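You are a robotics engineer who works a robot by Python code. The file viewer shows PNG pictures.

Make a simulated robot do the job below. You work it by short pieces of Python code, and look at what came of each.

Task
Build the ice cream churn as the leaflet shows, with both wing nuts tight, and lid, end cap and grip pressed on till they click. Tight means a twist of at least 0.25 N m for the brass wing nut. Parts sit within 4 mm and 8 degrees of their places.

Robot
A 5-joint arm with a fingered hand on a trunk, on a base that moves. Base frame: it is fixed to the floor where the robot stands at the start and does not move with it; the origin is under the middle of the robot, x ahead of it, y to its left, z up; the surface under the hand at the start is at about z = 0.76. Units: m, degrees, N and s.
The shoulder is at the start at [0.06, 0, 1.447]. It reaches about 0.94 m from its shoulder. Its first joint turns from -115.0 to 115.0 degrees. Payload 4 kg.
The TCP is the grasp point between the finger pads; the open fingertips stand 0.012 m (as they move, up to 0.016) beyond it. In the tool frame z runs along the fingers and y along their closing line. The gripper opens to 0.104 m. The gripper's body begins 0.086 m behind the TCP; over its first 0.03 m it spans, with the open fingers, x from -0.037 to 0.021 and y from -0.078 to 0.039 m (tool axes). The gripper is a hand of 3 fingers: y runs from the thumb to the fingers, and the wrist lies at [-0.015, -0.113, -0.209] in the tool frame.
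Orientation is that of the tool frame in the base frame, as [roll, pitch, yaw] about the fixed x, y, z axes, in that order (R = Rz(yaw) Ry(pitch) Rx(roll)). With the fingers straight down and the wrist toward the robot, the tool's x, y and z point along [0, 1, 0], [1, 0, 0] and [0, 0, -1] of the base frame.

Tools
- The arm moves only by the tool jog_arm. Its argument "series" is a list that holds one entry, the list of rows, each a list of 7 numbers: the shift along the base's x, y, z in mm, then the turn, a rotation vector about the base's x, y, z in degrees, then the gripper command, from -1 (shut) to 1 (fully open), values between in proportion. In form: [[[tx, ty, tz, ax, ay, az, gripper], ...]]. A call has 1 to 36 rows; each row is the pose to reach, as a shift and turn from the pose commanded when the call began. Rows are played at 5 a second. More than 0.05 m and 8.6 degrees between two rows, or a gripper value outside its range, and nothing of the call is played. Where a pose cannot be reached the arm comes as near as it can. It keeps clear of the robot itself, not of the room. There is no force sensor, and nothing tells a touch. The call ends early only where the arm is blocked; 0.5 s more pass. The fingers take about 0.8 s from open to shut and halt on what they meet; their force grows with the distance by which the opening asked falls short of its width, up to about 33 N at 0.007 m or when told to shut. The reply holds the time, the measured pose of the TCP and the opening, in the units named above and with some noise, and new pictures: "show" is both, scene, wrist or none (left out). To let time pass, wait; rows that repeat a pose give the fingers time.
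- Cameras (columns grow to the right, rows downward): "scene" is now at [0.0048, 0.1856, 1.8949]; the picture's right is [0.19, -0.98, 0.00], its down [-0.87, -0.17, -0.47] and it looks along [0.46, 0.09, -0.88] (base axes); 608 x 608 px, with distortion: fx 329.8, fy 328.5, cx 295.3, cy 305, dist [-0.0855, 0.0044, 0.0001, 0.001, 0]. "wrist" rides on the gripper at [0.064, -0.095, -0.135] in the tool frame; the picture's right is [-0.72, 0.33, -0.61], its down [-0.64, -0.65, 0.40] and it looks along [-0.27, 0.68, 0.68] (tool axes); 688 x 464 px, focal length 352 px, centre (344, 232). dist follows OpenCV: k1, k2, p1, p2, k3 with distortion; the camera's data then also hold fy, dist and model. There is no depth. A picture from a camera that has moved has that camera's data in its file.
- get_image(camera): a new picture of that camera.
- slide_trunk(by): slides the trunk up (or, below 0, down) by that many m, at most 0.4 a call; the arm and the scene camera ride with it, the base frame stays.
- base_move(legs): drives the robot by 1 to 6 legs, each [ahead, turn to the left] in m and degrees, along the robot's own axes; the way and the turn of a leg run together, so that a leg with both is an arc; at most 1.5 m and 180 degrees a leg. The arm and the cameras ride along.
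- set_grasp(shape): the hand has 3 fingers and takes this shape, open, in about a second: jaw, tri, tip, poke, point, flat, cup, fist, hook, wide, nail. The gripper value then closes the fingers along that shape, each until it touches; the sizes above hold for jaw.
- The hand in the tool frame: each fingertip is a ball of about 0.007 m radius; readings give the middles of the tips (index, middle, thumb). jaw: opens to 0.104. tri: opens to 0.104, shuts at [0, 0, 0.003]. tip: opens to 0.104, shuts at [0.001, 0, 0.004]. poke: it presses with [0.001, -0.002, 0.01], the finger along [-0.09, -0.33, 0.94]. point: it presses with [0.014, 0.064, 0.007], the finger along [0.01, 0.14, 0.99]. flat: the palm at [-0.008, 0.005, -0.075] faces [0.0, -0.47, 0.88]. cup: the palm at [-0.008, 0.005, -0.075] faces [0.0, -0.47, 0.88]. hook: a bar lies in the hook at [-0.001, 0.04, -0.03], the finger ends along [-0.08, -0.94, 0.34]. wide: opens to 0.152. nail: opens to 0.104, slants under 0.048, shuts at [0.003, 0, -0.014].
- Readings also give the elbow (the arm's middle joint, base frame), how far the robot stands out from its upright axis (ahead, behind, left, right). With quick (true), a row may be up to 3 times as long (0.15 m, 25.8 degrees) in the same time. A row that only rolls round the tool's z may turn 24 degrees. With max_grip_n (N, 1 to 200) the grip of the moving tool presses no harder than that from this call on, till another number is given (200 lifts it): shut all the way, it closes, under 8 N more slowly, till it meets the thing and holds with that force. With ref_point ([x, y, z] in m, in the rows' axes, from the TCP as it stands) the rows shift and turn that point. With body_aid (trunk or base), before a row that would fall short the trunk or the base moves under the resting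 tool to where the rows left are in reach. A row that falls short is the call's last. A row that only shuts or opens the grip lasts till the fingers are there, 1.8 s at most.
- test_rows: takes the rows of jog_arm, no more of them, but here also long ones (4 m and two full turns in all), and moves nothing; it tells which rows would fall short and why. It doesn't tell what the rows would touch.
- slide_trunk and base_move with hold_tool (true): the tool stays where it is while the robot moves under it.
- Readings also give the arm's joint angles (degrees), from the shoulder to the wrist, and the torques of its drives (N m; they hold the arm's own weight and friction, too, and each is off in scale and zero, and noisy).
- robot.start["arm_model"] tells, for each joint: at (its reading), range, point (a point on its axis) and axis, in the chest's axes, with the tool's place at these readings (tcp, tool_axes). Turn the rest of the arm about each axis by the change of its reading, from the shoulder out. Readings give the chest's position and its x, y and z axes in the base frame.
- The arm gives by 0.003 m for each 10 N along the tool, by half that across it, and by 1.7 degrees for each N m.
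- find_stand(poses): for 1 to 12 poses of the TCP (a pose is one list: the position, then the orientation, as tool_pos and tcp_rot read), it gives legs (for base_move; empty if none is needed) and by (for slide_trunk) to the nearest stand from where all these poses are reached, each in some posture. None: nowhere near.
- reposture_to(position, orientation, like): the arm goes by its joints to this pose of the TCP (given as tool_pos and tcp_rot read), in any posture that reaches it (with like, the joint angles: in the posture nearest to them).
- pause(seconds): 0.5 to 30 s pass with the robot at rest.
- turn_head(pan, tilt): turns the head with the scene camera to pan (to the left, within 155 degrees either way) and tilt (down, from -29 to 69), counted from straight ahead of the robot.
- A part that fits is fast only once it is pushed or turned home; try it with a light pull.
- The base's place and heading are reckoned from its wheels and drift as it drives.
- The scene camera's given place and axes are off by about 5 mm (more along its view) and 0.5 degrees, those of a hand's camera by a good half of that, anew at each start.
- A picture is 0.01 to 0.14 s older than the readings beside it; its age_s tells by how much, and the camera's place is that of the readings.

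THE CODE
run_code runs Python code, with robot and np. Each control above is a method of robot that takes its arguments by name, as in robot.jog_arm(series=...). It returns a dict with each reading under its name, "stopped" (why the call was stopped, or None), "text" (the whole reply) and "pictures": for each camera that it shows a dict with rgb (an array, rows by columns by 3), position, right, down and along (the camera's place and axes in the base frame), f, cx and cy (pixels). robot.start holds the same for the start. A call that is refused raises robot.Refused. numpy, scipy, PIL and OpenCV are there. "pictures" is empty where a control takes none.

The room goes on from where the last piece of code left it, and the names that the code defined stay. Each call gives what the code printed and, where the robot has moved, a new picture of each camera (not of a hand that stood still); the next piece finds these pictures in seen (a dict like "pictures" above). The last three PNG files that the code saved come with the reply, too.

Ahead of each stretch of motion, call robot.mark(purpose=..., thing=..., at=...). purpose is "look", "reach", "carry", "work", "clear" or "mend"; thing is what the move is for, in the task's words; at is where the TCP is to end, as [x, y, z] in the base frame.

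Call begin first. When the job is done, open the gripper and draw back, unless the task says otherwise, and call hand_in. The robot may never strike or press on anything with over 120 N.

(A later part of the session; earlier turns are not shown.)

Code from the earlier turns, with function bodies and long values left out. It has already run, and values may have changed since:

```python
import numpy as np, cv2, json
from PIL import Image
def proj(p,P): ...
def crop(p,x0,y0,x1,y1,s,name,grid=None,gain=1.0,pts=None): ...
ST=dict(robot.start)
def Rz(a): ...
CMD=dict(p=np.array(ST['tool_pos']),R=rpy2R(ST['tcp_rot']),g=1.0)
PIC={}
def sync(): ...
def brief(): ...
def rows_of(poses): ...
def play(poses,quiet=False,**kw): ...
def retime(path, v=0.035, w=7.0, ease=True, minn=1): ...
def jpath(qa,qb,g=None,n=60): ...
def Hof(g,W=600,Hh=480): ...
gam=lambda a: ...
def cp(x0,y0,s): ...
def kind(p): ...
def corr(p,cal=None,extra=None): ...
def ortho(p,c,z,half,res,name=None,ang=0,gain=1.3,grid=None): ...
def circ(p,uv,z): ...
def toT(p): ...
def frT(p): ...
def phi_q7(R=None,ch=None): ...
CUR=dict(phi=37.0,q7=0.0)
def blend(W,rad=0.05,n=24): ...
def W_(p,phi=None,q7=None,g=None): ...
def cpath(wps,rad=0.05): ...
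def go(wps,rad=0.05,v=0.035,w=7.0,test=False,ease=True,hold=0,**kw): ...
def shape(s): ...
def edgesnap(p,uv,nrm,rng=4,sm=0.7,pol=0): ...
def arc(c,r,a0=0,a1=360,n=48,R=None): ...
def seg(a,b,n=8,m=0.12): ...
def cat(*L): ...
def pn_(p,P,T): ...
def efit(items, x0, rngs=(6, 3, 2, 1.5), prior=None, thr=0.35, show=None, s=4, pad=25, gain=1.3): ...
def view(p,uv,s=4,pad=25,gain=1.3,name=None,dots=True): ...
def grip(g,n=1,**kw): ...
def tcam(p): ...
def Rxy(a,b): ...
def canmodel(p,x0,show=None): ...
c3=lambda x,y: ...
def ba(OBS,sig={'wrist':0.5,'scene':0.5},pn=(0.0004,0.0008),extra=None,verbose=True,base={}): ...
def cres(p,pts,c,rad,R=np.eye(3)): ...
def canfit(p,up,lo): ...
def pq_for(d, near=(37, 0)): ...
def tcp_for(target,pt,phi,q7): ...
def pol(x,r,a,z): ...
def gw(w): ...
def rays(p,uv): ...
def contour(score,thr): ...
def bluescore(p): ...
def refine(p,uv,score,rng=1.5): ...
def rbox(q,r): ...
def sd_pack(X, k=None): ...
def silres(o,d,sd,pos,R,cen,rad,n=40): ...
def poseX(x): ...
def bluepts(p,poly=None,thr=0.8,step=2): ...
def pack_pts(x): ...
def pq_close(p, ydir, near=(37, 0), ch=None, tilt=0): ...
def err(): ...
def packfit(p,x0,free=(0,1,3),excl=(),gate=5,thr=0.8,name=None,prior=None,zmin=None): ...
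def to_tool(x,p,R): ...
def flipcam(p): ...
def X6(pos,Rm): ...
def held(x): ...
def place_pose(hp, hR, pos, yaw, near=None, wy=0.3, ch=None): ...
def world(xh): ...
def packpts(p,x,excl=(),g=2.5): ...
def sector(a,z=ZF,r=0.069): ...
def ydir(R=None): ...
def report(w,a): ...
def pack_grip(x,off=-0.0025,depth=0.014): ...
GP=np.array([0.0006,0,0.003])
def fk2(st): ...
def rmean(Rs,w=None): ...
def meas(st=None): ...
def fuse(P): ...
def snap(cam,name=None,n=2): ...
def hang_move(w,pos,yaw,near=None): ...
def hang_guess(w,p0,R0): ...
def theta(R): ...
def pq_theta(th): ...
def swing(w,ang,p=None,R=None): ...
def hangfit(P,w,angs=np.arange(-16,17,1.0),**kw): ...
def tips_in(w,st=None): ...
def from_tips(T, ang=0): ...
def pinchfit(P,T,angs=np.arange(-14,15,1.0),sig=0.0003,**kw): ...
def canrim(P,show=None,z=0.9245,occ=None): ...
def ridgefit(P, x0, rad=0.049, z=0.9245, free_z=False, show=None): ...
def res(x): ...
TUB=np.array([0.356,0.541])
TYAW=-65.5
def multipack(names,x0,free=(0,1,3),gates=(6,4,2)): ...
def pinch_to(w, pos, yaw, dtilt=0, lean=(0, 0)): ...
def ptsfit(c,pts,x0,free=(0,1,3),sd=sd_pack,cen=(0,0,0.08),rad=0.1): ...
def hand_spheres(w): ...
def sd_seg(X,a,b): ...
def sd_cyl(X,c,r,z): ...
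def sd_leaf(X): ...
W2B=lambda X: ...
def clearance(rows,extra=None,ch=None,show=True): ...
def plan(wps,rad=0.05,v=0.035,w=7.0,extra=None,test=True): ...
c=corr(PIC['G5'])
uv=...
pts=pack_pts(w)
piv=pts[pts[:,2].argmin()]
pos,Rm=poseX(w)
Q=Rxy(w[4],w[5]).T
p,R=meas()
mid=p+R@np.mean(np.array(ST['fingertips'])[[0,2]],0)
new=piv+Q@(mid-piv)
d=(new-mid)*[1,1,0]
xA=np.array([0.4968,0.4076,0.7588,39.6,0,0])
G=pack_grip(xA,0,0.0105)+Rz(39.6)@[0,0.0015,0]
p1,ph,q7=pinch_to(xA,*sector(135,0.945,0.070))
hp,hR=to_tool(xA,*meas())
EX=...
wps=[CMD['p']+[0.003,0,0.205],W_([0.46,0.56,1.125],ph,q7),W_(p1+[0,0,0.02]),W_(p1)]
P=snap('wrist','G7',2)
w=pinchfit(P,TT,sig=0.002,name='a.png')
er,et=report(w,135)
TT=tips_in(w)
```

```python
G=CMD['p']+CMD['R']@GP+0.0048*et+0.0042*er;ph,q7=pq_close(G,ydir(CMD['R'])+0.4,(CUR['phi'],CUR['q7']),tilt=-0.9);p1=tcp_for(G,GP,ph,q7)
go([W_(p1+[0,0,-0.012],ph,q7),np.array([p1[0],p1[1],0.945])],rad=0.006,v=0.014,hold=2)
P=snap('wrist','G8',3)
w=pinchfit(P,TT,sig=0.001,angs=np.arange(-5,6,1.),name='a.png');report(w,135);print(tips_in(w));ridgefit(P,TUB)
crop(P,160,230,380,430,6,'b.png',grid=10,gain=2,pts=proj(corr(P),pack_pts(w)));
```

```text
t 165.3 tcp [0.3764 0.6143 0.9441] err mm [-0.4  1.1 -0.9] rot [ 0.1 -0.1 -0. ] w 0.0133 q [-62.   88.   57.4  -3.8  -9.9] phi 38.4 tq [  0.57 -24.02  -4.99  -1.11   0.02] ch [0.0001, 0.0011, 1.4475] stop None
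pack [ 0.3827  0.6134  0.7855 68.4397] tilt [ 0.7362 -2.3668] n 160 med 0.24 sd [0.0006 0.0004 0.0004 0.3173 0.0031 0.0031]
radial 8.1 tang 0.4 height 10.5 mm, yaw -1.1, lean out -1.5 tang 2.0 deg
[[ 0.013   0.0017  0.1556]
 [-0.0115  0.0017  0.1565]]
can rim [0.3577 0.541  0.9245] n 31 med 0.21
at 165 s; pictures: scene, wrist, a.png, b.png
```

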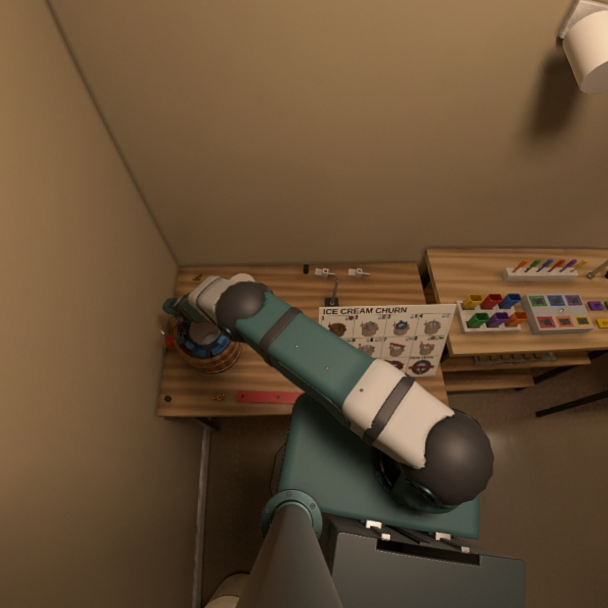

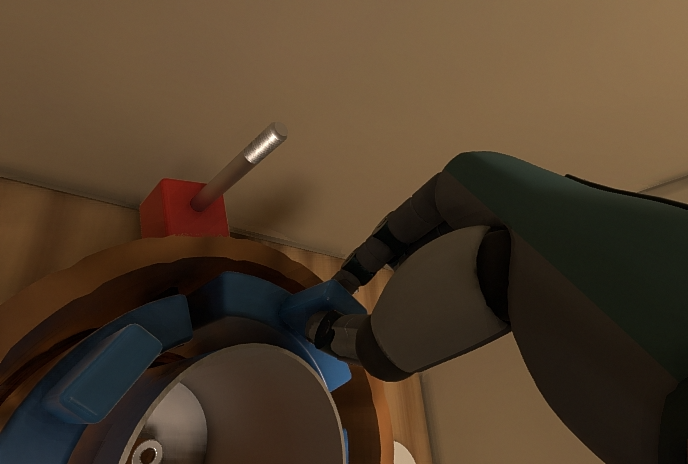

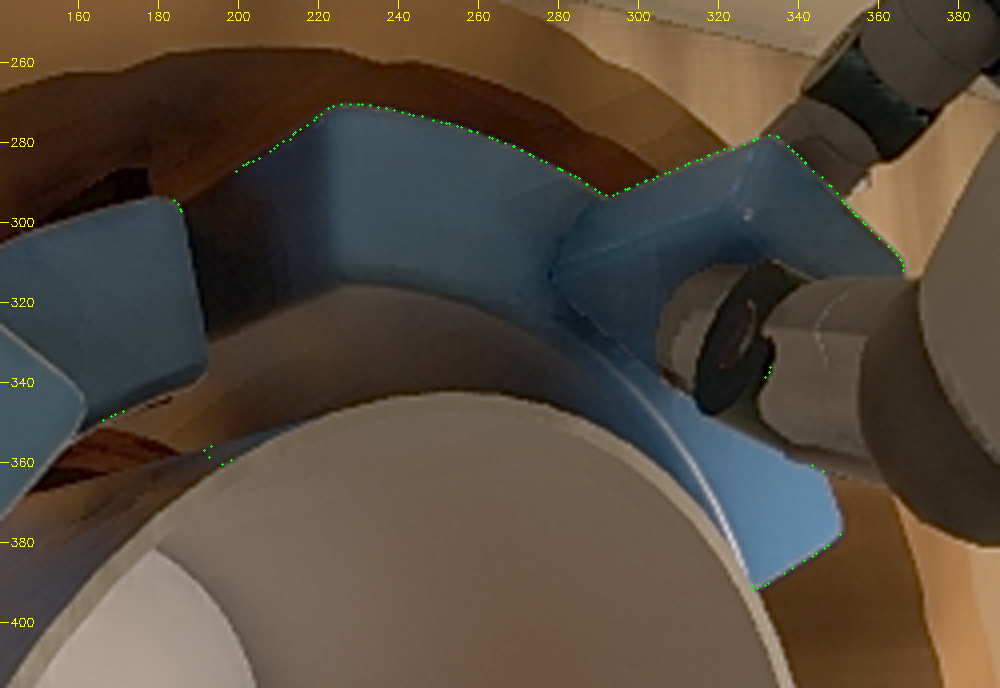

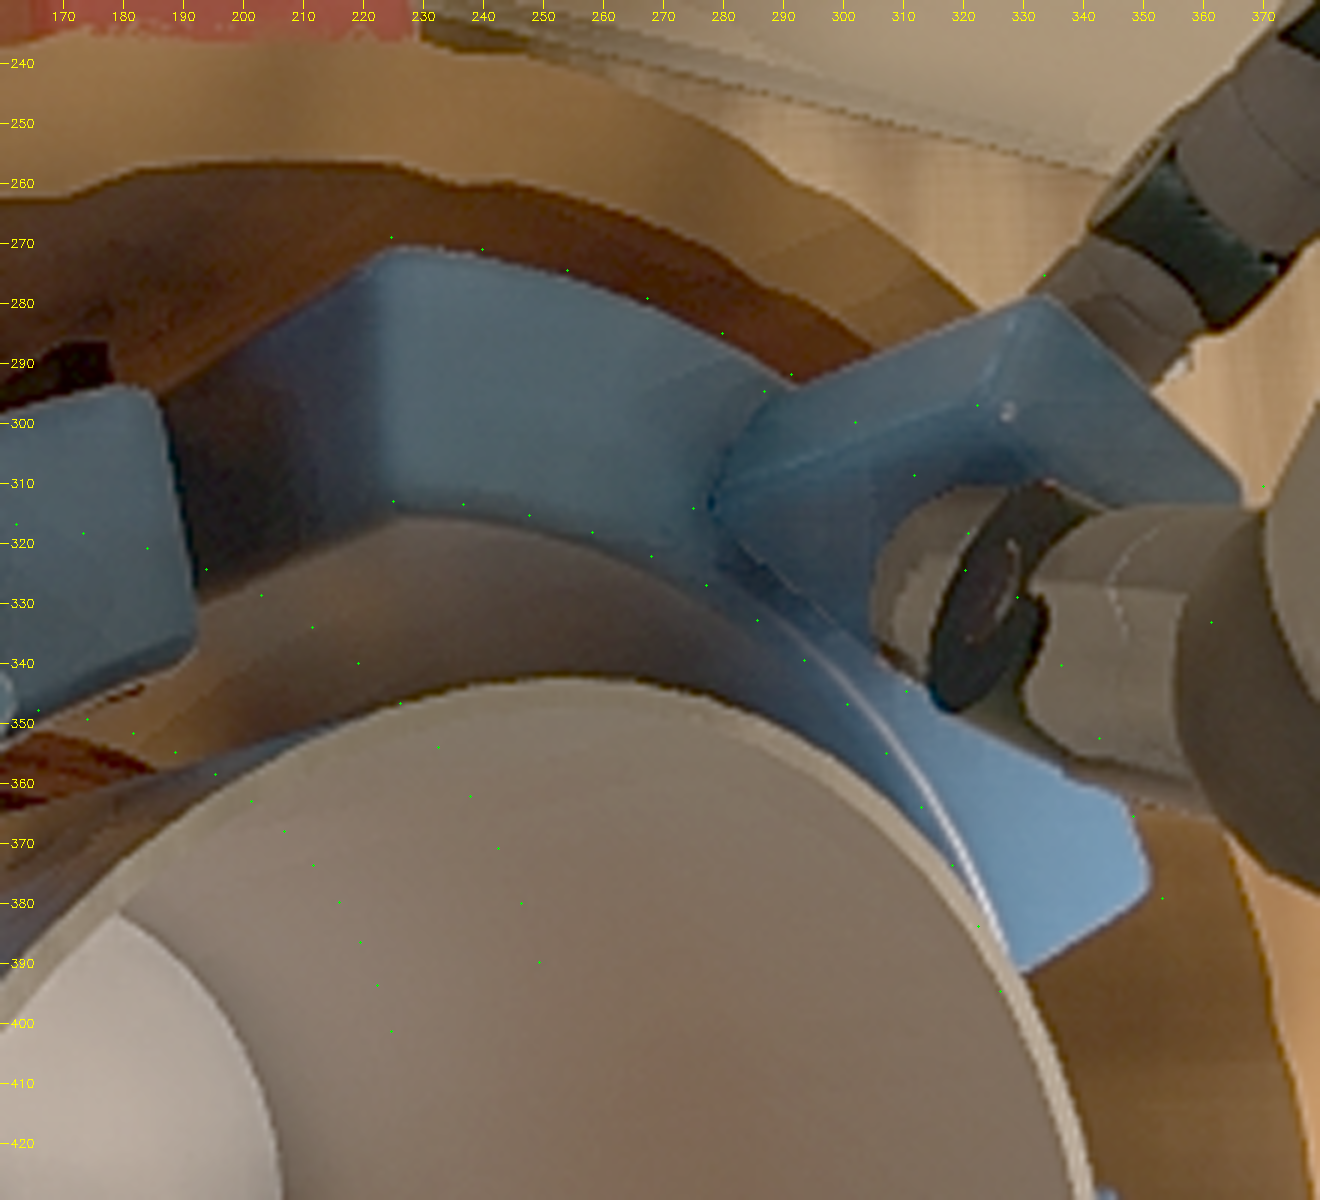

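```python
G=CMD['p']+CMD['R']@GP-0.004*er+0.0005*et;ph,q7=pq_close(G,ydir(CMD['R'])+0.5,(CUR['phi'],CUR['q7']),tilt=2.2);p1=tcp_for(G,GP,ph,q7)
go([W_(p1+[0,0,-0.005],ph,q7)],v=0.003,w=1.2,hold=2)
P=snap('wrist','G9',3)
w=pinchfit(P,TT,sig=0.001,angs=np.arange(-5,6,1.),name='a.png');report(w,135);print(tips_in(w));ridgefit(P,TUB)
```

```text
t 166.6 tcp [0.3746 0.6108 0.9394] err mm [-0.3  1.  -0.6] rot [ 0.2 -0.2  0.2] w 0.0133 q [-62.1  88.8  54.9   0.7 -10.6] phi 35.6 tq [  0.33 -23.63  -4.89  -0.94   0.04] ch [0.0001, 0.0012, 1.4475] stop None
pack [ 0.3573  0.6076  0.7821 75.0537] tilt [-0.0868  6.011 ] n 156 med 0.29 sd [0.0006 0.0005 0.0003 0.3614 0.0033 0.0042]
radial -6.2 tang 22.1 height 7.1 mm, yaw 5.6, lean out 2.2 tang -5.6 deg
[[ 0.0133 -0.0005  0.1552]
 [-0.0111  0.0021  0.1557]]
can rim [0.3576 0.5401 0.9245] n 32 med 0.24
at 167 s; pictures: scene, wrist, a.png
```

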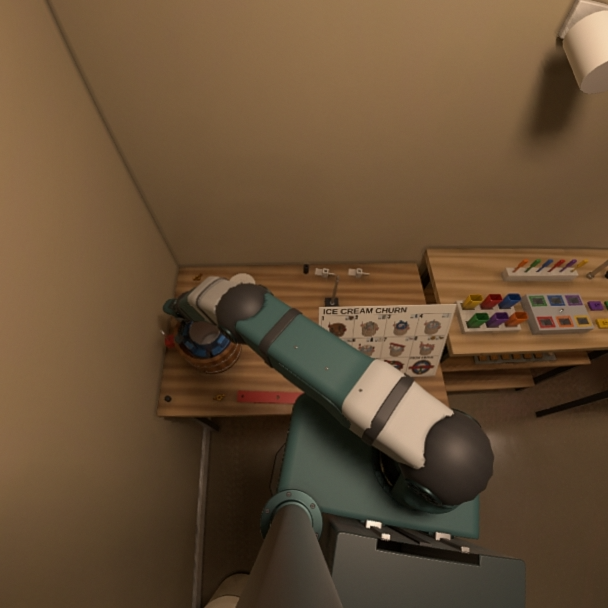

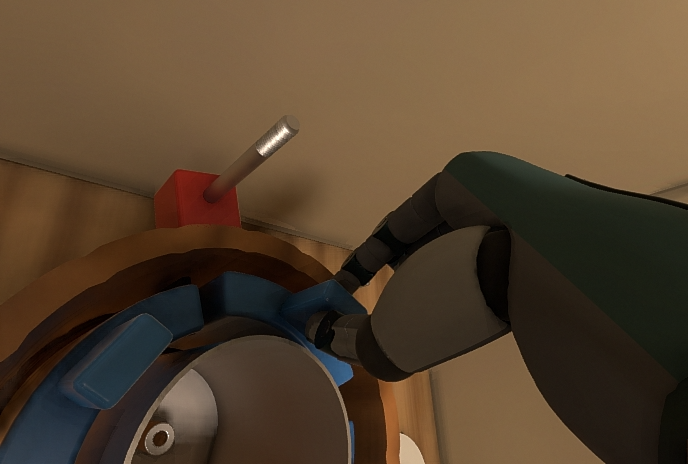

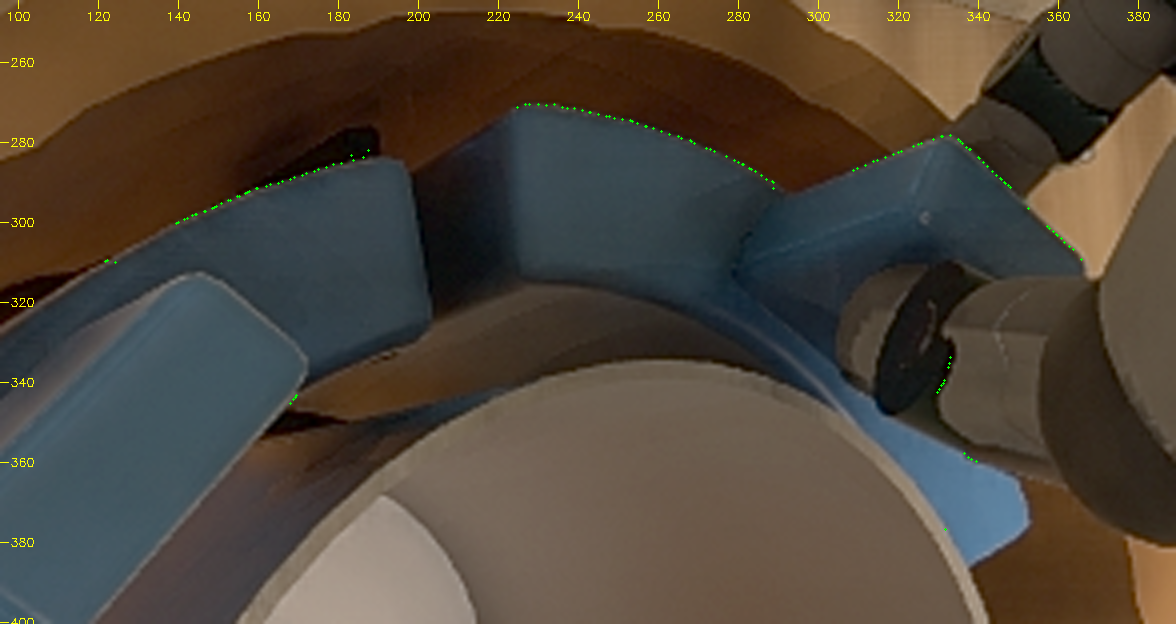

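```python
EXD=[[(0,200),(203,200),(203,464),(0,464)],[(300,318),(330,305),(460,300),(460,400),(335,360)],[(200,345),(290,335),(330,385),(330,464),(200,464)]]
w8=packfit(corr(PIC['G8']),[0.3827,0.6134,0.7855,68.44,np.radians(0.74),np.radians(-2.37)],free=range(6),gate=3,excl=EXD);report(w8,135)
pos,Rm=to_tool(w8,PIC['G8']['tp'],PIC['G8']['tR']);p,R=PIC['G9']['tp'],PIC['G9']['tR']
w=packfit(corr(PIC['G9']),X6(p+R@pos,R@Rm),free=range(6),gate=4,excl=EXD,name='a.png');report(w,135);print(tips_in(w))
```

```text
pack [ 0.3831  0.6135  0.7852 68.419 ] tilt [ 0.6647 -2.3873] n 124 med 0.16 sd [0.0011 0.0003 0.0006 0.3164 0.     0.0069]
radial 8.3 tang 0.0 height 10.2 mm, yaw -1.1, lean out -1.5 tang 2.0 deg
pack [ 0.3815  0.6064  0.7812 69.9419] tilt [-0.585  -2.5858] n 144 med 0.13 sd [0.0005 0.0006 0.0007 0.3144 0.0053 0.    ]
radial 1.2 tang -0.9 height 6.2 mm, yaw 0.4, lean out -0.4 tang 2.6 deg
[[ 0.0128  0.0015  0.155 ]
 [-0.0117  0.0017  0.1567]]
at 167 s; pictures: a.png
```

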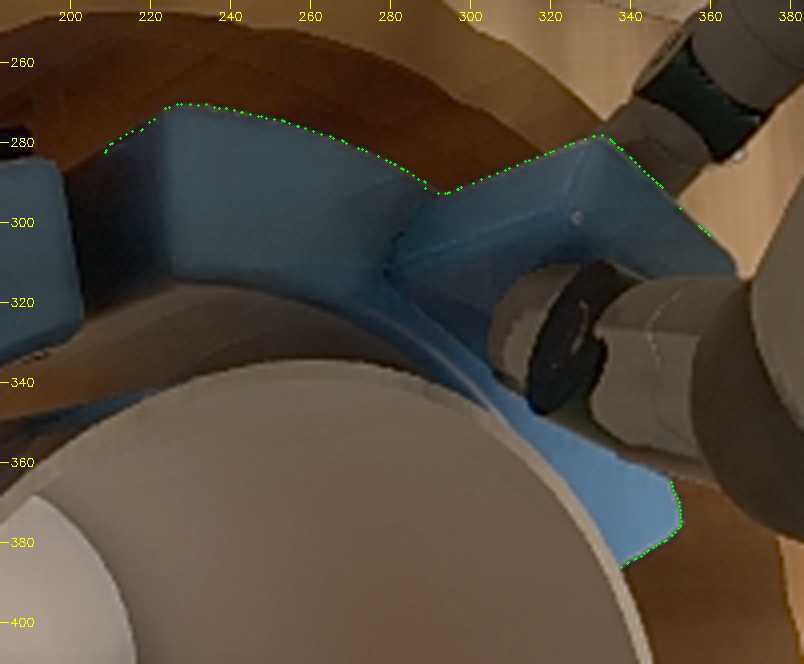

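```python
go([CMD['p']-0.0005*er+0.0005*et+[0,0,-0.0062]],v=0.003,ease=False,hold=1)
robot.mark(purpose='clear',thing='ice pack',at=[0.375,0.60,1.02])
grip(gw(0.019),quiet=True)
go([W_(CMD['p']+[0,0,0.012],g=gw(0.022)),W_(CMD['p']+[0,-0.003,0.04],g=gw(0.03)),W_(CMD['p']+[0.01,-0.03,0.10],37,0)],rad=[0.005,0.015],v=0.02,hold=1)
P=snap('wrist','G10',3);ridgefit(P,TUB,free_z=True)
xw=packfit(corr(P),[*sector(135,0.774)[0],TYAW+135],gate=5,name='a.png');report(xw,135)
crop(P,40,170,380,464,4,'b.png',grid=20,gain=2,pts=proj(corr(P),np.vstack([pack_pts([*sector(a,0.774)[0],TYAW+a]) for a in(225,135,45)])));
```

```text
t 167.6 tcp [0.3733 0.6107 0.9339] err mm [-1.   1.2  0.1] rot [ 0.3 -0.2  0.1] w 0.0133 q [-62.1  89.8  54.    0.6 -10.5] phi 35.6 tq [ -0.07 -22.98  -4.74  -0.76   0.02] ch [0.0001, 0.0011, 1.4476] stop None
t 170.3 tcp [0.3848 0.5795 1.0342] err mm [0.5 0.  0.4] rot [ 0.1  0.  -0.1] w 0.0274 q [-59.4  70.5  77.9  -5.5   0.2] phi 37.1 tq [  0.11 -21.09  -4.18  -0.7   -0.01] ch [-0.0001, 0.0008, 1.4475] stop None
can rim [0.3575 0.5411 0.924 ] n 78 med 0.16
pack [ 0.3788  0.6056  0.774  70.8515] tilt [0. 0.] n 144 med 0.23 sd [0.0002 0.0001 0.2893]
radial -0.5 tang 1.3 height -1.0 mm, yaw 1.4, lean out 0.0 tang 0.0 deg
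at 170 s; pictures: scene, wrist, a.png, b.png
```

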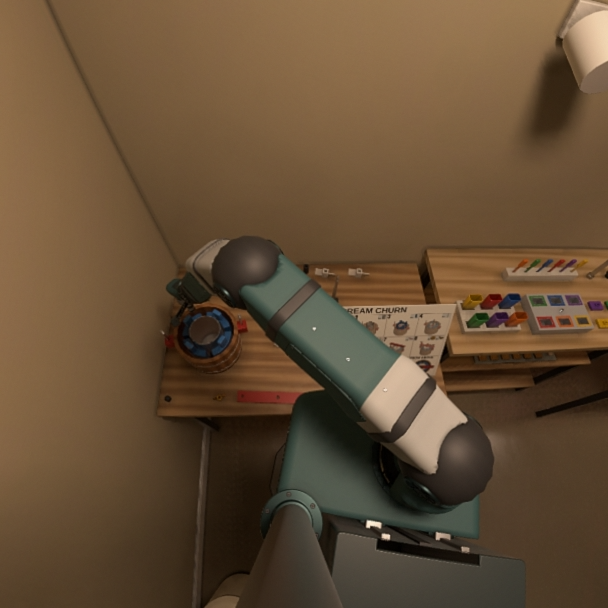

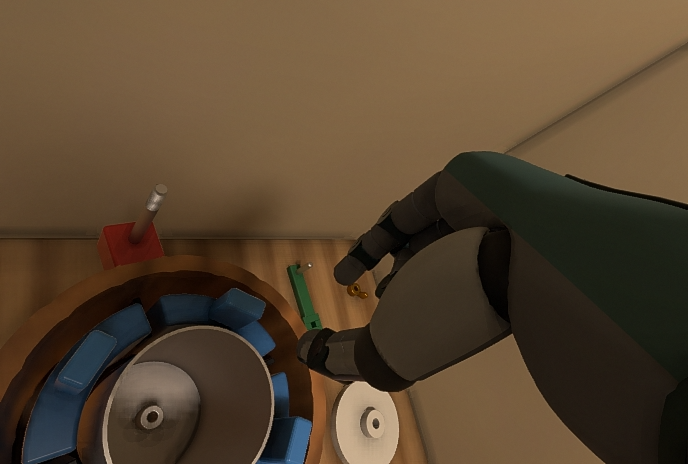

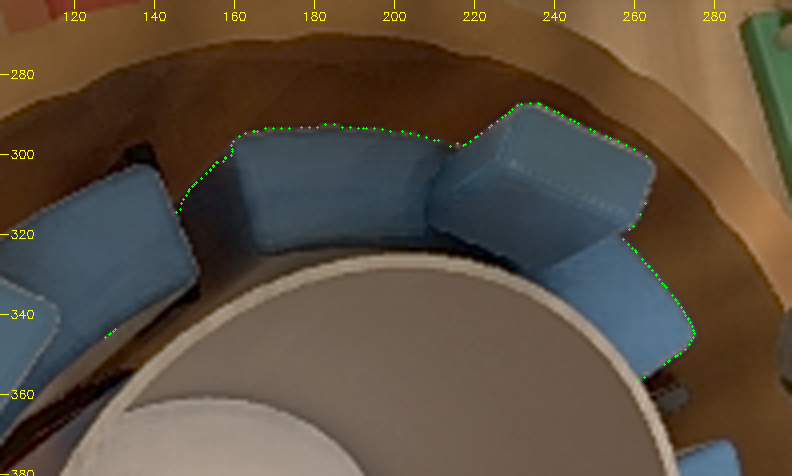

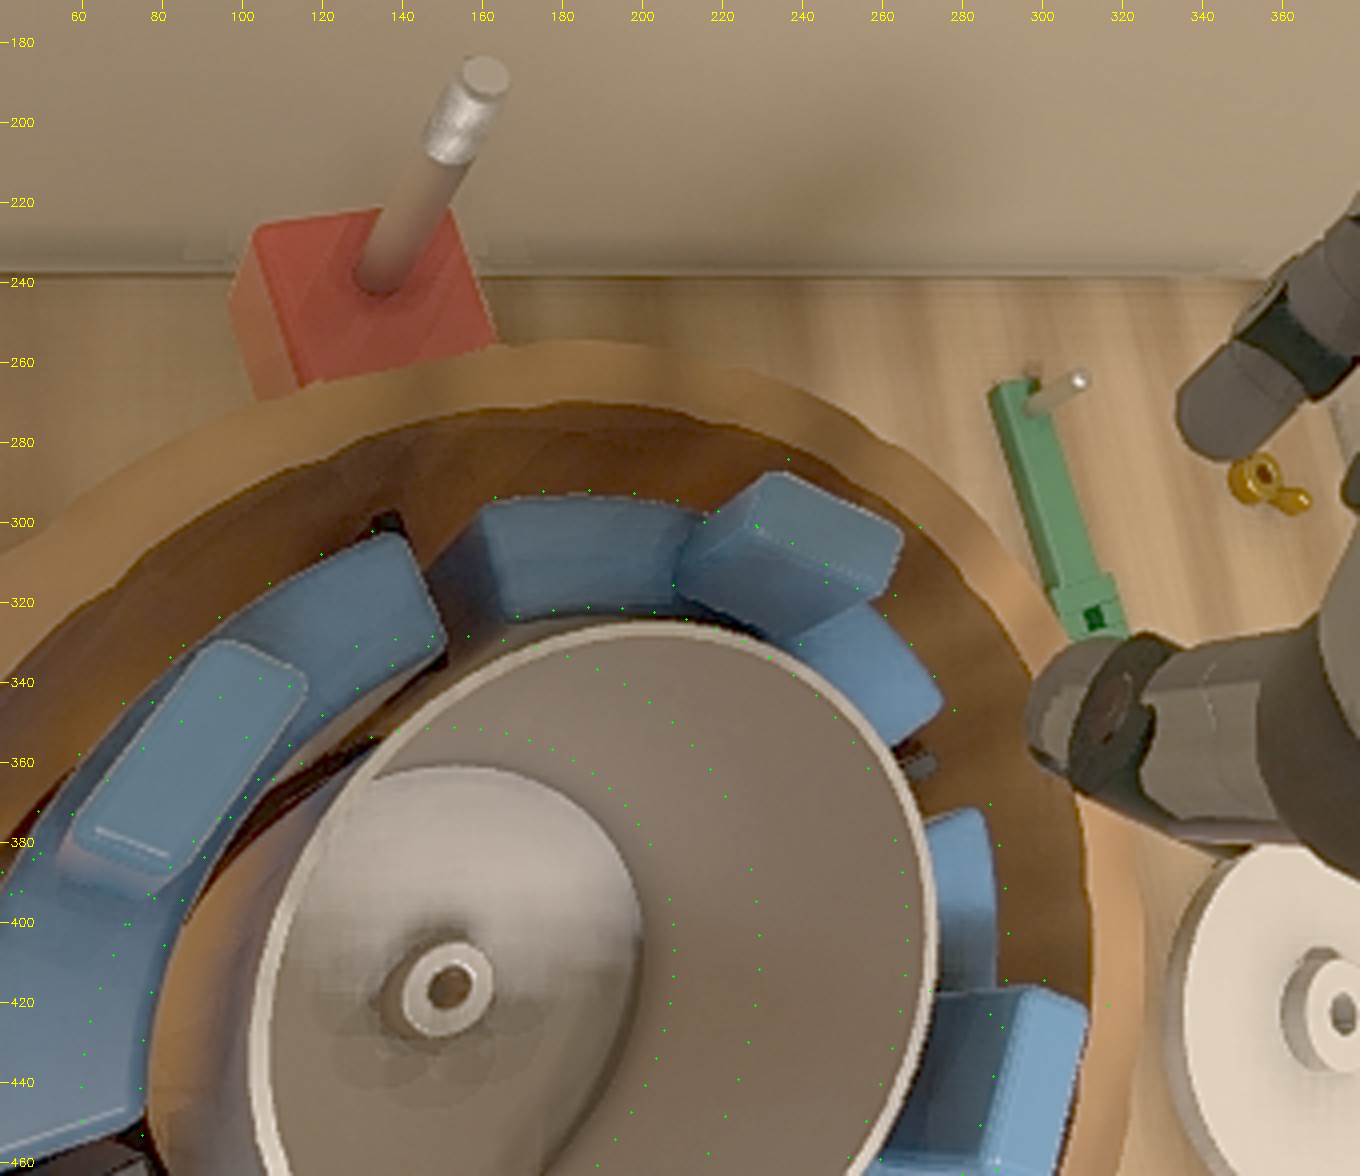

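```python
import os
Image.fromarray(cv2.resize(PIC['L2']['rgb'],None,fx=2,fy=2,interpolation=cv2.INTER_CUBIC)).save('a.png')
Image.fromarray(cv2.resize(PIC['W0']['rgb'],None,fx=2,fy=2,interpolation=cv2.INTER_CUBIC)).save('b.png')
Image.fromarray(cv2.resize(PIC['S6']['rgb'],None,fx=2,fy=2,interpolation=cv2.INTER_CUBIC)).save('c.png')
print(robot.start['arm_model'])
```

```text
{'at': [-34.88, 67.29, 0.0, 146.55, 0.0, -70.84, 0.42], 'range': [[-112.0, 112.0], [-18.0, 155.0], [0.0, 0.0], [2.0, 147.0], [0.0, 0.0], [-115.0, 115.0], [-172.0, 172.0]], 'point': [[0.06, -0.0002, -0.0999], [0.06, -0.0002, 0.0001], [0.137, 0.0535, 0.0394], [0.3286, 0.187, 0.0967], [0.3022, 0.1687, -0.0184], [0.1921, 0.0919, -0.2187], [0.2267, 0.116, -0.2746]], 'axis': [[0.0, 0.0002, -1.0], [-0.5719, 0.8203, 0.0001], [0.0, 0.0, 0.0], [-0.5719, 0.8203, 0.0001], [0.0, 0.0, 0.0], [-0.5719, 0.8203, 0.0001], [0.4937, 0.3443, -0.7985]], 'slides': [False, False, False, False, False, False, False], 'tcp': [0.2765, 0.1695, -0.4279], 'tool_axes': [[-0.5671, 0.8236, 0.0045], [0.8236, 0.5671, 0.0002], [-0.0025, 0.0038, -1.0]]}
at 170 s; pictures: a.png, b.png, c.png
```

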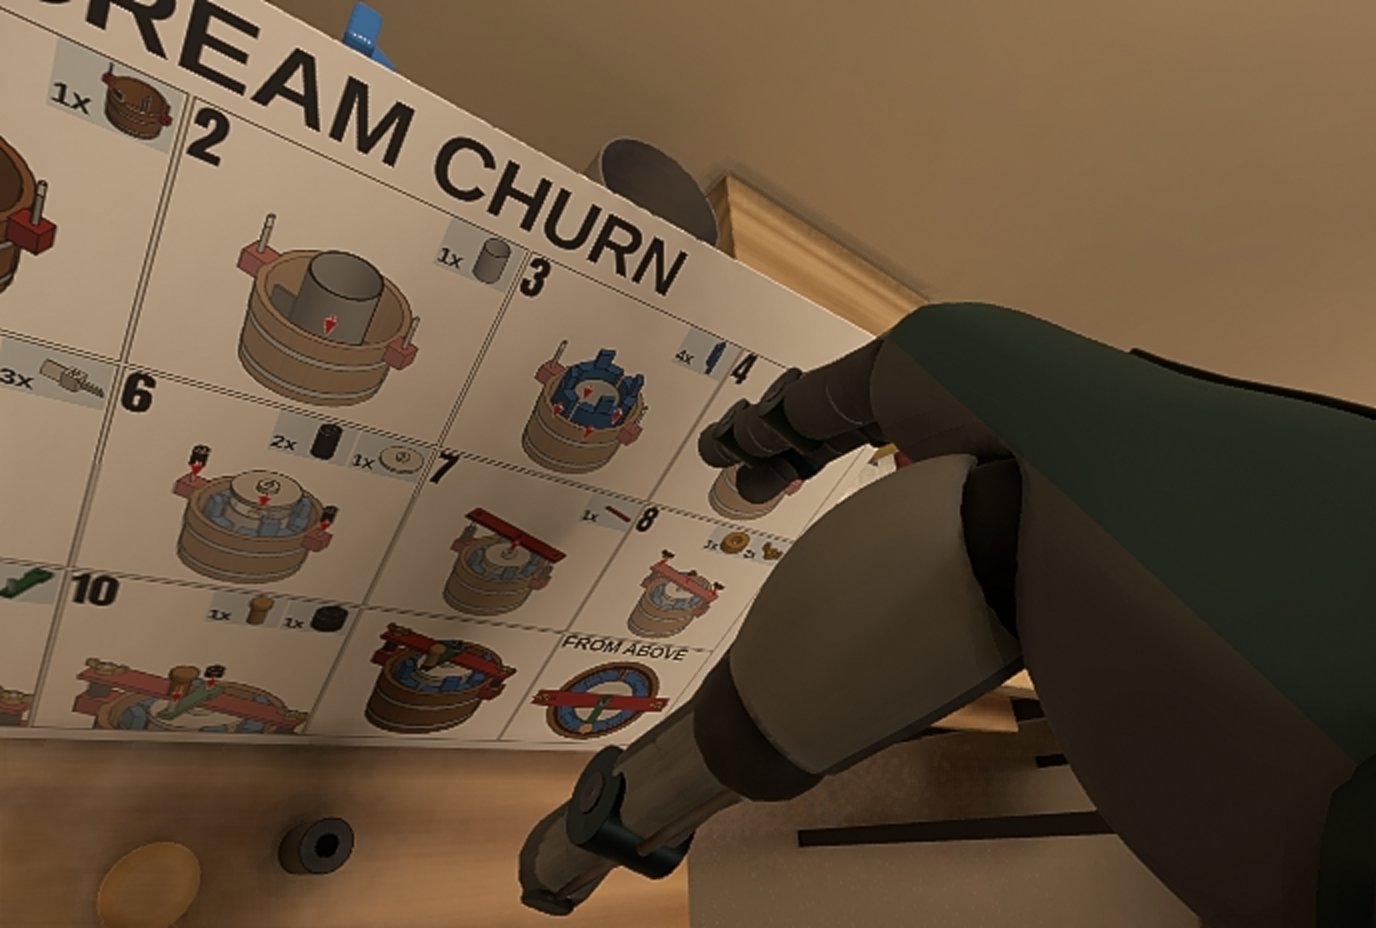

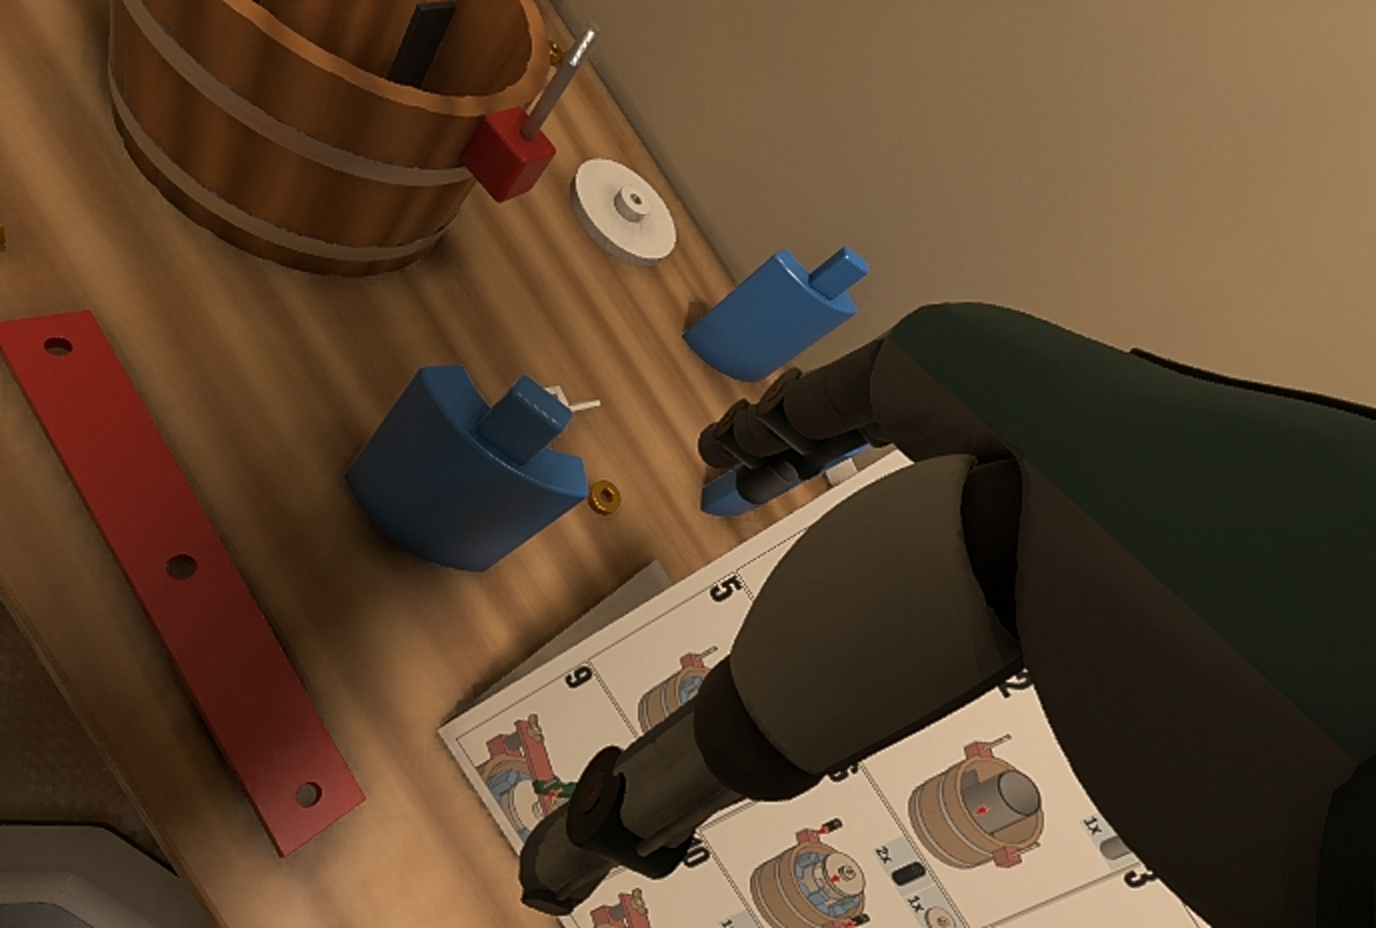

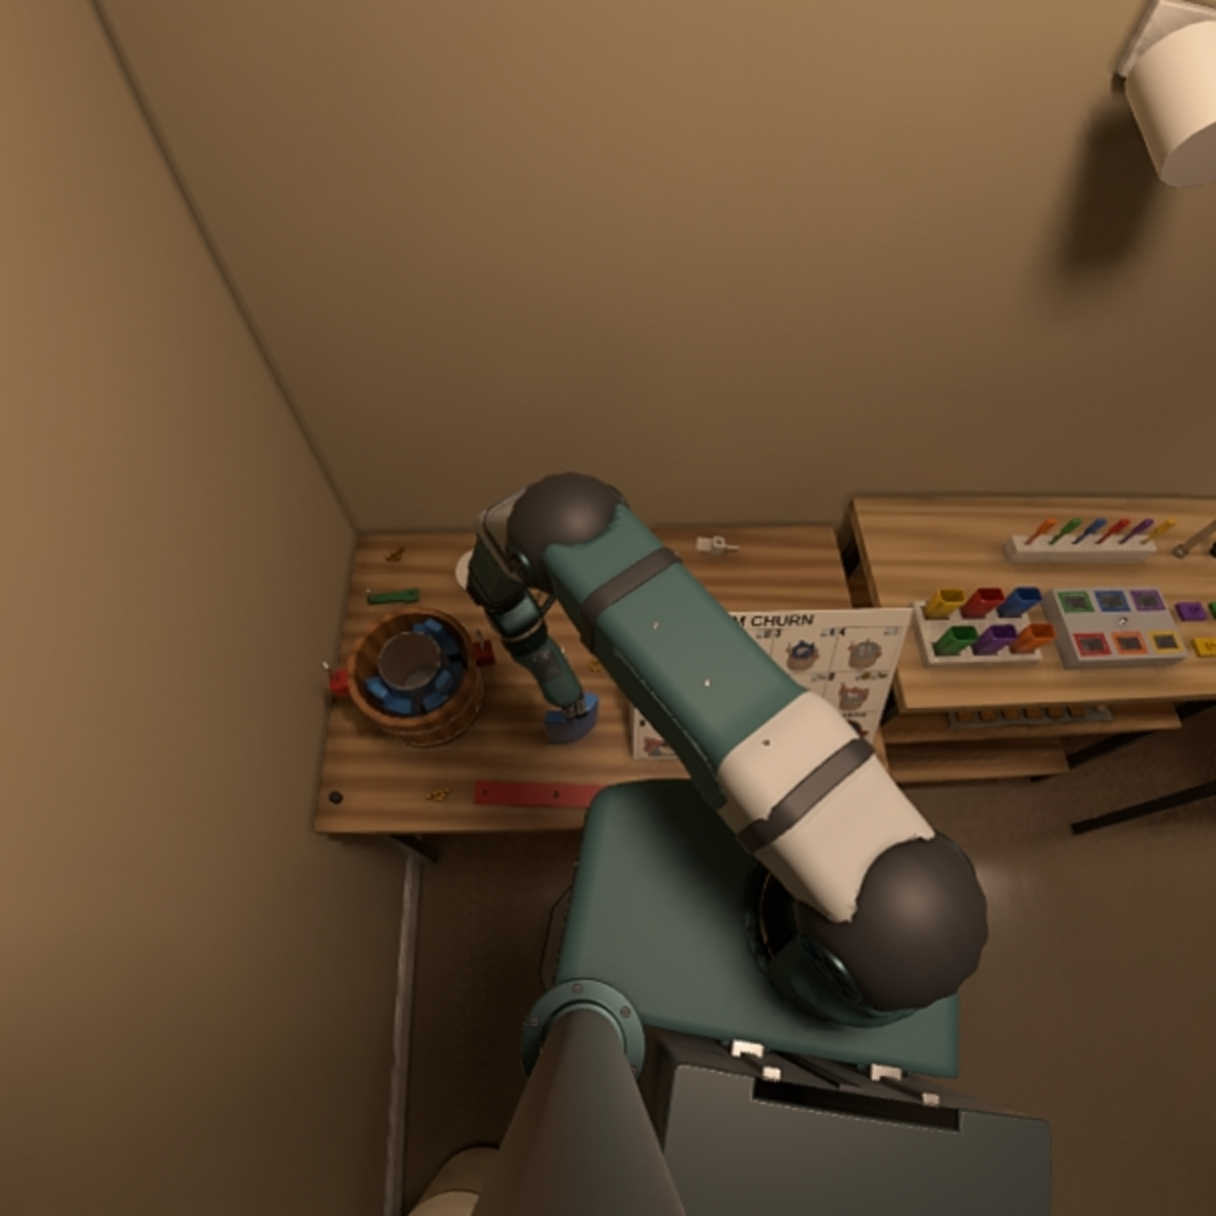

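```python
Image.fromarray(cv2.resize(PIC['L1']['rgb'],None,fx=2,fy=2,interpolation=cv2.INTER_CUBIC)).save('a.png')
ims=[PIC[n]['rgb'] for n in ['D1','D2','D3','E1']]
Image.fromarray(np.vstack([np.hstack(ims[:2]),np.hstack(ims[2:])])).save('b.png')
ims=[PIC[n]['rgb'] for n in ['F1','G1','G2','G10']]
Image.fromarray(np.vstack([np.hstack(ims[:2]),np.hstack(ims[2:])])).save('c.png')
```

```text
at 170 s; pictures: a.png, b.png, c.png
```

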